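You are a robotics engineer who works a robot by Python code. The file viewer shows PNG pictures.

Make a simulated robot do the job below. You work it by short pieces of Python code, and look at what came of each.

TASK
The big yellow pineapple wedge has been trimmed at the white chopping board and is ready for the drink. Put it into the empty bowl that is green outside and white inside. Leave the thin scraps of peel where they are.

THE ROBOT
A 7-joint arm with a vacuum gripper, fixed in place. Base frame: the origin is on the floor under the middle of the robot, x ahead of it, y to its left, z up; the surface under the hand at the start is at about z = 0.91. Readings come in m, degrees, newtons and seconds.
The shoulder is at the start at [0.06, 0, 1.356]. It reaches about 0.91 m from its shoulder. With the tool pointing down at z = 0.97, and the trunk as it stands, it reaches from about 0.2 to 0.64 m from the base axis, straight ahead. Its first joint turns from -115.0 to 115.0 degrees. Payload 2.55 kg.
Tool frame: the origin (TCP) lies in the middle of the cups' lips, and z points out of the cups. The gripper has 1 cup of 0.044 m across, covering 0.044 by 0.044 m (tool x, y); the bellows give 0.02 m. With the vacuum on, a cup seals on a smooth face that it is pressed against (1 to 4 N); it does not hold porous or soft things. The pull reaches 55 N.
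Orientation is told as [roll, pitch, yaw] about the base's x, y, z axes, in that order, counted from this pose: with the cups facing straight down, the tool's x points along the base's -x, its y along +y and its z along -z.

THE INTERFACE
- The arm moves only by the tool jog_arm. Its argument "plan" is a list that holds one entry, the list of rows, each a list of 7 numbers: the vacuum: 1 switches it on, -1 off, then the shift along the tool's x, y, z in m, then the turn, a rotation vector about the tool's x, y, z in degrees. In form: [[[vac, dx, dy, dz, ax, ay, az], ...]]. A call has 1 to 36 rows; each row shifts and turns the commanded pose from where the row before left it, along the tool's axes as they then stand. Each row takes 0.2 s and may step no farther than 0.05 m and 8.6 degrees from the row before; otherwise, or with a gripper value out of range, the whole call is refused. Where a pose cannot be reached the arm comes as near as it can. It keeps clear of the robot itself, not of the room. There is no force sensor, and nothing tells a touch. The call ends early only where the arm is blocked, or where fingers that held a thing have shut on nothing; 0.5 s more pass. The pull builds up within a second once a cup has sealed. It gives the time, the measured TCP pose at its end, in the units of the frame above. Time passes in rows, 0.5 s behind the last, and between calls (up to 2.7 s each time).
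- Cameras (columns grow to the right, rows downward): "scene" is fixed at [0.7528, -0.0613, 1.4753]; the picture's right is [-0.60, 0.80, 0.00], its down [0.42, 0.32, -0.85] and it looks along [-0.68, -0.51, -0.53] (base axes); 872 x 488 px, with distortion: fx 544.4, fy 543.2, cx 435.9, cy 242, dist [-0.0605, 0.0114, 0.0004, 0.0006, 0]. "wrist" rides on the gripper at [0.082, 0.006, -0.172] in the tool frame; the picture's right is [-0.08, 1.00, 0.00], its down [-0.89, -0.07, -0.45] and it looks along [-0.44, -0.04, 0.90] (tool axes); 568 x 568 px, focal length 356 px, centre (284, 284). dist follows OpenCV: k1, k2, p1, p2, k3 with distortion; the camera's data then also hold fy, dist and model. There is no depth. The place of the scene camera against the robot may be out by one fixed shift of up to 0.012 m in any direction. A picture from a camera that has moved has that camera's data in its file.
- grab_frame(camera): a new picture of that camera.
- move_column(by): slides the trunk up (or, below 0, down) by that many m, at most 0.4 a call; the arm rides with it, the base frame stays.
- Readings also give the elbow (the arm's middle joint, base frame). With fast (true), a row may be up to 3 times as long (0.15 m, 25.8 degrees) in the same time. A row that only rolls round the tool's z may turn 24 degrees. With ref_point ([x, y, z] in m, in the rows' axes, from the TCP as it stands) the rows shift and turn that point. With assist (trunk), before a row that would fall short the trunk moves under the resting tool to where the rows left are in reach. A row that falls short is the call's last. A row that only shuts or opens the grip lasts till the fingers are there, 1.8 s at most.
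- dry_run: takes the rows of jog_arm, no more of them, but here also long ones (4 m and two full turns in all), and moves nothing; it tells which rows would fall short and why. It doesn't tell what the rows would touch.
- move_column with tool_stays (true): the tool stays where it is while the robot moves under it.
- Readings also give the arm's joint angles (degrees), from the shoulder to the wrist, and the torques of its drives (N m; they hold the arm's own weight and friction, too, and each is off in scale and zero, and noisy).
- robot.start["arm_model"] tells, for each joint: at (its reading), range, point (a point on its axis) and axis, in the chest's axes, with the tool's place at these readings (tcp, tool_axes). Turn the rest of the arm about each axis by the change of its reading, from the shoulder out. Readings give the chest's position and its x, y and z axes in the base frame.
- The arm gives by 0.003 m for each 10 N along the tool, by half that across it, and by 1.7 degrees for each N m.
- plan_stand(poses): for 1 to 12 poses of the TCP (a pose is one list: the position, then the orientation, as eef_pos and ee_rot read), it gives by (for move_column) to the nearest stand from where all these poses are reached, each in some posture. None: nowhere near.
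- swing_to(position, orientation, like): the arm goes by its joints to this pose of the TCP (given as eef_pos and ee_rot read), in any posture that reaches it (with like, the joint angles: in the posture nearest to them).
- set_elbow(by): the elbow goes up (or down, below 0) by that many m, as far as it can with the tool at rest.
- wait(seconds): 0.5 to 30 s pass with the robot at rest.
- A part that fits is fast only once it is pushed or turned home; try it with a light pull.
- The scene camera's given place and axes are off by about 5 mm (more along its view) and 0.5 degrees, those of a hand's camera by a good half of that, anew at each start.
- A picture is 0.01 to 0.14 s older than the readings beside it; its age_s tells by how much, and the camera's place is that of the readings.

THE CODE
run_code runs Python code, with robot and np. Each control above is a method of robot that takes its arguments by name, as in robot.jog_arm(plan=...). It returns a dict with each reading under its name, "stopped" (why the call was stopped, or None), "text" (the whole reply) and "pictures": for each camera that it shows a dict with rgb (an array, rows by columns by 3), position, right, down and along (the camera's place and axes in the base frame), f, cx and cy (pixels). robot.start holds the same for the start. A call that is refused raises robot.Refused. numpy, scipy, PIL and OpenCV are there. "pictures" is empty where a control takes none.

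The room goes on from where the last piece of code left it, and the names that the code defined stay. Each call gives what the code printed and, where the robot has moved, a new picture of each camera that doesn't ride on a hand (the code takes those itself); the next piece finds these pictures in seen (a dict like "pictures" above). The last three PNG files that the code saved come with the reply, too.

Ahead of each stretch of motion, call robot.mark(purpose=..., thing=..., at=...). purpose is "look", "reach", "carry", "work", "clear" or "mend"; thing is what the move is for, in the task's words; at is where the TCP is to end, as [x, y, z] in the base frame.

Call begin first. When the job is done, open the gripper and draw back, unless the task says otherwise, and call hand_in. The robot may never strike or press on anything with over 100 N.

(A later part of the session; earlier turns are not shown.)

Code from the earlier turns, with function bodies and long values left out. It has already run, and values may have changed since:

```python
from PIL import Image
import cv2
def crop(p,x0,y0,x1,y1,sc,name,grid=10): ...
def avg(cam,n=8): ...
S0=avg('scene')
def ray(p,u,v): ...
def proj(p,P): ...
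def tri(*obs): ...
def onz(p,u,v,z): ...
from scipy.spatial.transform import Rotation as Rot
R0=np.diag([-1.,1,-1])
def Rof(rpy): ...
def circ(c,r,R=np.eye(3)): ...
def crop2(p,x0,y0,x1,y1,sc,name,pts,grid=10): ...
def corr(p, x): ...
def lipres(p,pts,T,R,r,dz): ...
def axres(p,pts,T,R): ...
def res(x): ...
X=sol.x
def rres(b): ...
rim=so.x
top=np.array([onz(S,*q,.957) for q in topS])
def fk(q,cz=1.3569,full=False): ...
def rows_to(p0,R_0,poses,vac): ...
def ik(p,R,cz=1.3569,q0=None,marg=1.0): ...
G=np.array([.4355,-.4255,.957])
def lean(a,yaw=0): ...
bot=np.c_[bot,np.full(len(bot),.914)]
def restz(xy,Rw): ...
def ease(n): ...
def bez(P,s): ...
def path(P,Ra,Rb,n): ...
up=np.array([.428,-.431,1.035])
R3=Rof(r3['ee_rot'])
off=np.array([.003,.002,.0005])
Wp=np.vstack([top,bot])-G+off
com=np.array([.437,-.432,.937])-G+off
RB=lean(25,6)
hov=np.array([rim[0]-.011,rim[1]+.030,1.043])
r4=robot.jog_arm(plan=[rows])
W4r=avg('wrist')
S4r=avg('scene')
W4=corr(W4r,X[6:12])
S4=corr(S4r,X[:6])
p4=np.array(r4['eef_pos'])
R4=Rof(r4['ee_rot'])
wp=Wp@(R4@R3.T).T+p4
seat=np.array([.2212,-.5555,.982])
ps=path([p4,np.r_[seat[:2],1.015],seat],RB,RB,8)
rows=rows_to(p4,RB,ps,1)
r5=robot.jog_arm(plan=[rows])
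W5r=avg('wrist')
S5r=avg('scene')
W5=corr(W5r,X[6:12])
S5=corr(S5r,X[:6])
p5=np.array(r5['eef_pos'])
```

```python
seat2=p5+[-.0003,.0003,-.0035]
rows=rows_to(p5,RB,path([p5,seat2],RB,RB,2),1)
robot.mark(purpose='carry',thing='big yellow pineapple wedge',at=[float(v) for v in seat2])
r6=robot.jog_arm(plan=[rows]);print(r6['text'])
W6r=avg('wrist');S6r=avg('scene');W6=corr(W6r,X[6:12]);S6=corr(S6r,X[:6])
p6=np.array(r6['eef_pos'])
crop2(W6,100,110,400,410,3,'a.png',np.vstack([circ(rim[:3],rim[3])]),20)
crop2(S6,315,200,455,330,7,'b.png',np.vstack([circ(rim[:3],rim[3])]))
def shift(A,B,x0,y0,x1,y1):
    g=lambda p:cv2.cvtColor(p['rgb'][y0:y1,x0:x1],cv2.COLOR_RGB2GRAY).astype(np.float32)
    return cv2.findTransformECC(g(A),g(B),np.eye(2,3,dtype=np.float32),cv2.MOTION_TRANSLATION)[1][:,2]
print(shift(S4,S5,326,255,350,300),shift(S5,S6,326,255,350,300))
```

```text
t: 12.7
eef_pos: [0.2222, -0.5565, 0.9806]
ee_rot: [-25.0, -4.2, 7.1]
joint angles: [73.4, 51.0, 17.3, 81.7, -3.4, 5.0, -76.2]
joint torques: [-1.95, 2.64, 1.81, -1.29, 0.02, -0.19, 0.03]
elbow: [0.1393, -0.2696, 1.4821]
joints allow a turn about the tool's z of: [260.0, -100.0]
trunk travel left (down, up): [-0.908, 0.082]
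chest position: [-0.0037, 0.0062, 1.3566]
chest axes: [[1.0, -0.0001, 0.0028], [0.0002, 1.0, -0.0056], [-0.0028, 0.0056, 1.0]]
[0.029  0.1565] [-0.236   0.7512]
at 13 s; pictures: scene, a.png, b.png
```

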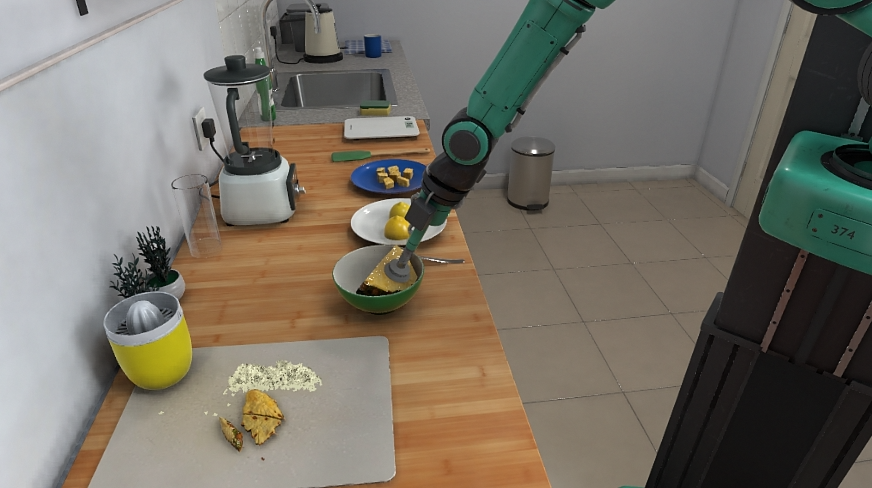

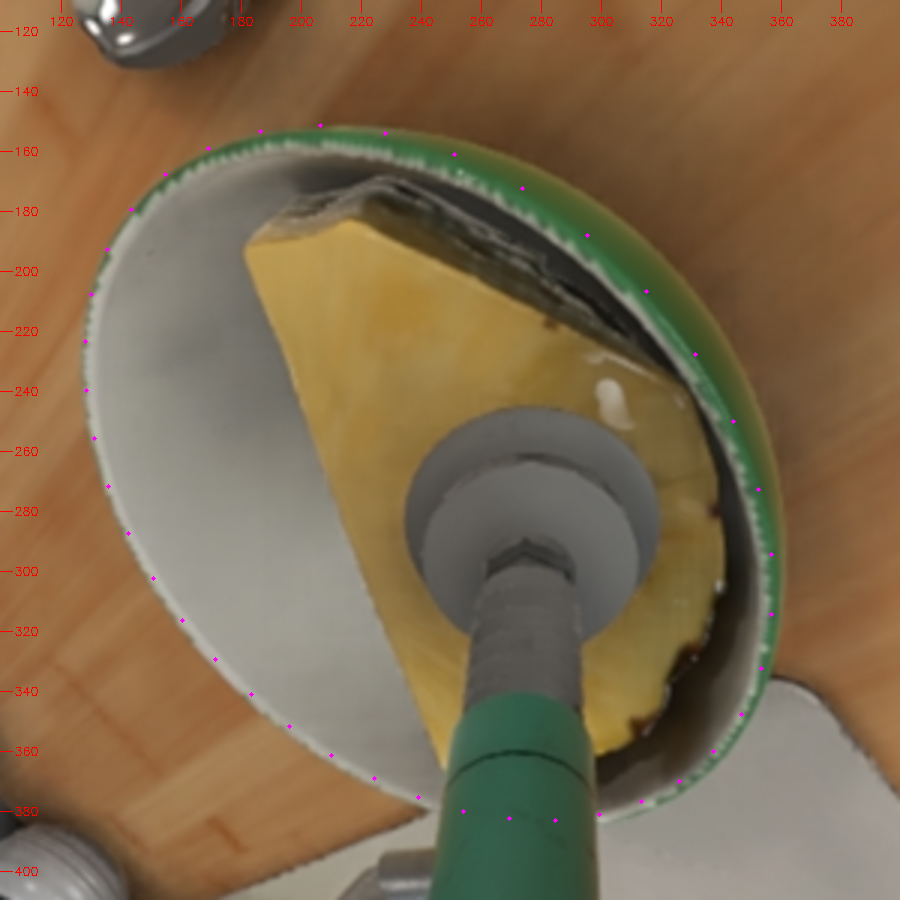

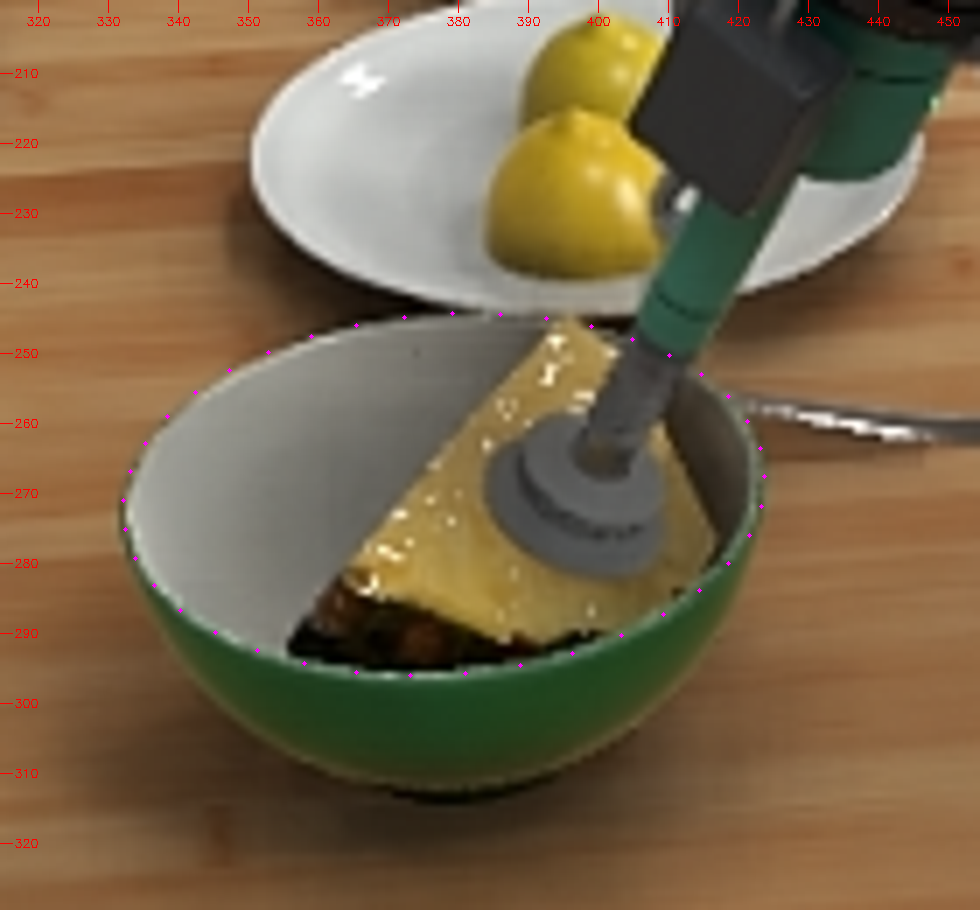

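```python
dz=[.0005,.001,.0015,.002,.004,.010,.020,.030,.030,.020,.008]
end=p6-RB[:,2]*sum(dz)
rows=[[-1,0,0,-d,0,0,0] for d in dz]
d=robot.dry_run(plan=[rows]);print(d['text'])
if 'every row' in d['text']:
    robot.mark(purpose='clear',thing='big yellow pineapple wedge',at=[float(v) for v in end])
    r7=robot.jog_arm(plan=[rows]);print(r7['text'])
    W7r=avg('wrist');S7r=avg('scene');W7=corr(W7r,X[6:12]);S7=corr(S7r,X[:6])
    crop2(W7,120,80,420,380,3,'a.png',np.vstack([circ(rim[:3],rim[3])]),20)
    crop2(S7,315,200,455,330,7,'b.png',np.vstack([circ(rim[:3],rim[3])]))
    Image.fromarray(np.clip(np.abs(S7['rgb'].astype(int)-S0['rgb'])*3,0,255).astype(np.uint8)).save('c.png')
```

```text
every row is in reach
t: 16.2
eef_pos: [0.2067, -0.5047, 1.095]
ee_rot: [-24.8, -4.2, 6.9]
joint angles: [73.7, 25.9, 17.9, 102.5, -0.7, 8.5, -79.1]
joint torques: [-0.06, -9.38, -10.25, -4.94, 0.13, -0.21, 0.03]
elbow: [0.117, -0.1955, 1.5869]
joints allow a turn about the tool's z of: [250.0, -90.0]
trunk travel left (down, up): [-0.908, 0.082]
chest position: [-0.0009, -0.0011, 1.3552]
chest axes: [[1.0, 0.0, 0.0003], [0.0, 1.0, 0.0005], [-0.0003, -0.0005, 1.0]]
at 16 s; pictures: scene, a.png, b.png, c.png
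```

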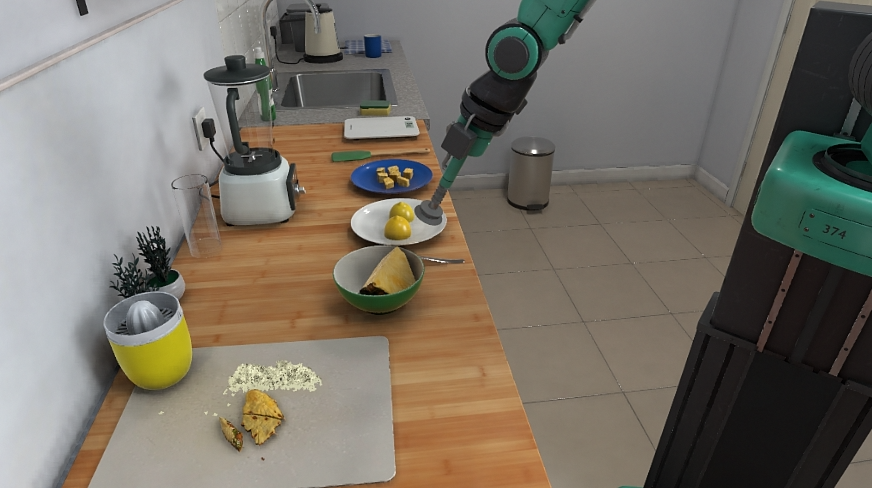

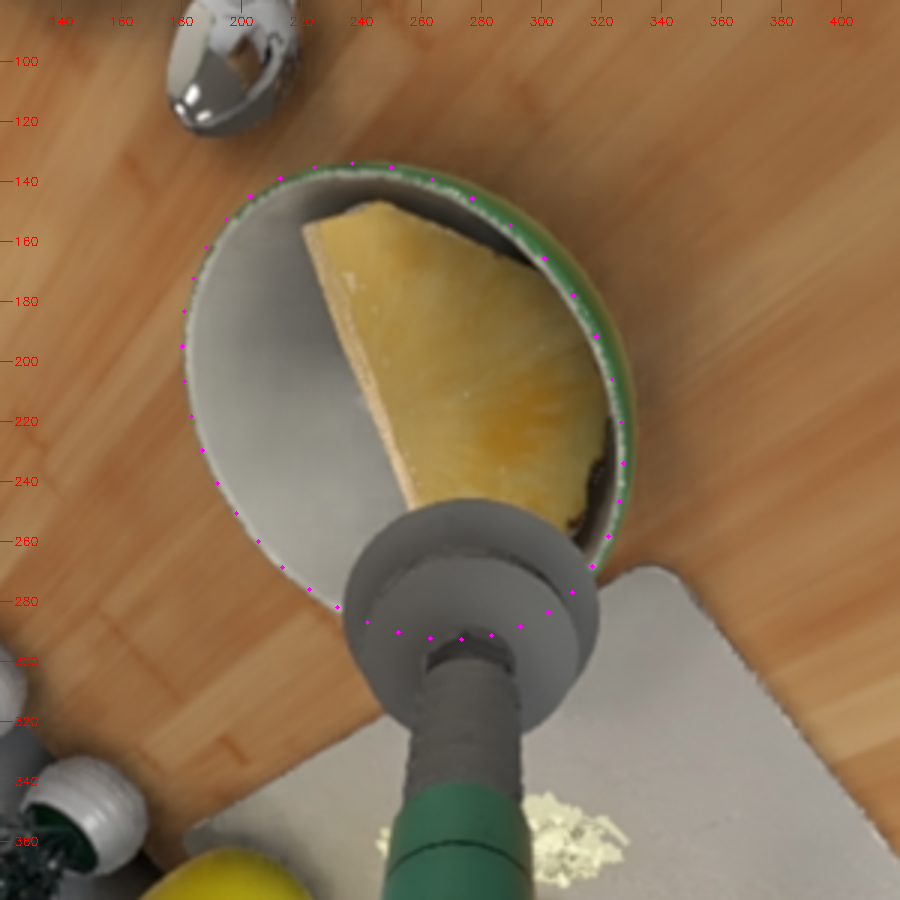

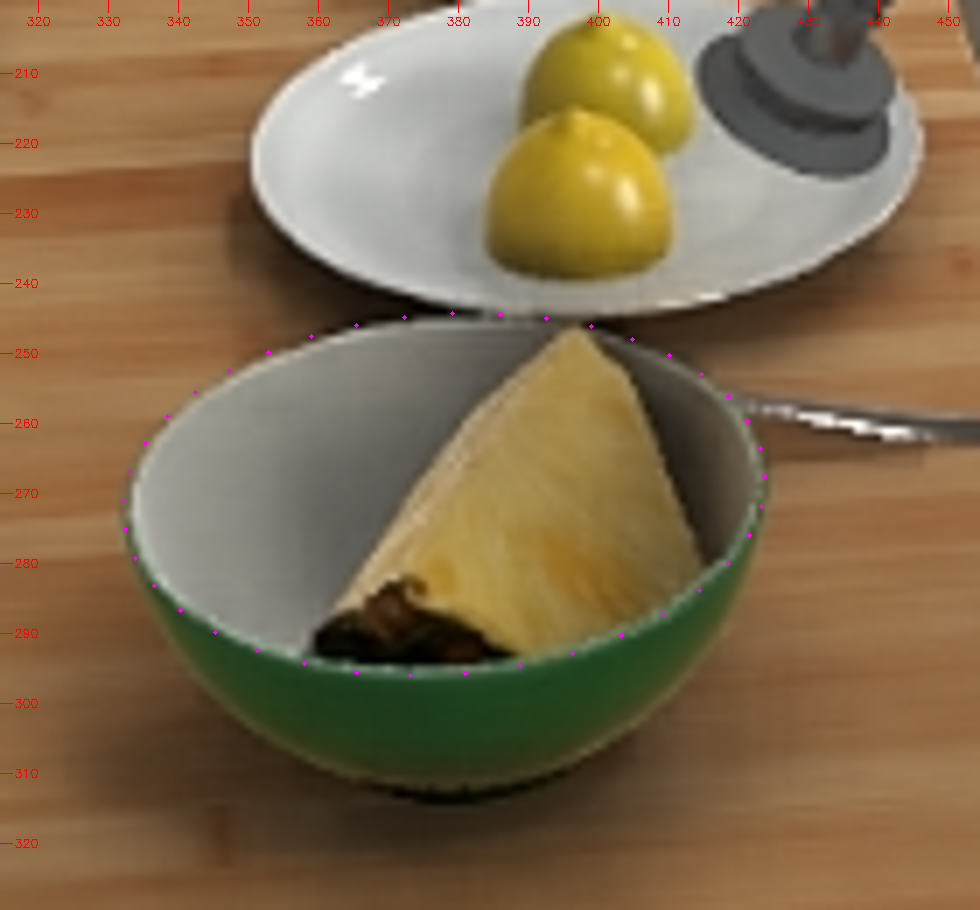

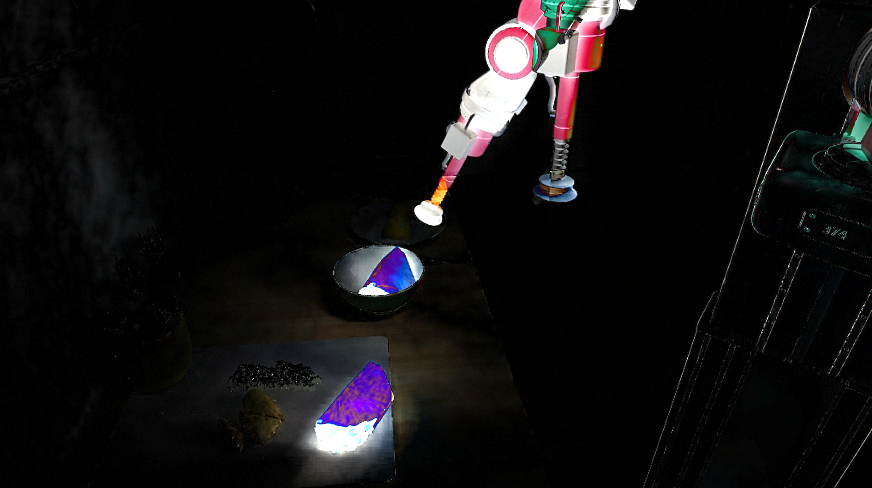

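```python
S8=avg('scene');print(shift(S7,S8,360,248,415,292),shift(S0,S8,326,255,350,300))
print(tri((S7,397,246),(W7,225,154))[0])
```

```text
[-0.0051 -0.0013] [-0.3525  0.0601]
[ 0.1715 -0.5997  0.9851]
at 16 s; pictures: none, as the robot has not moved
```

Request:
hand_in()

```text
Handed in.
```

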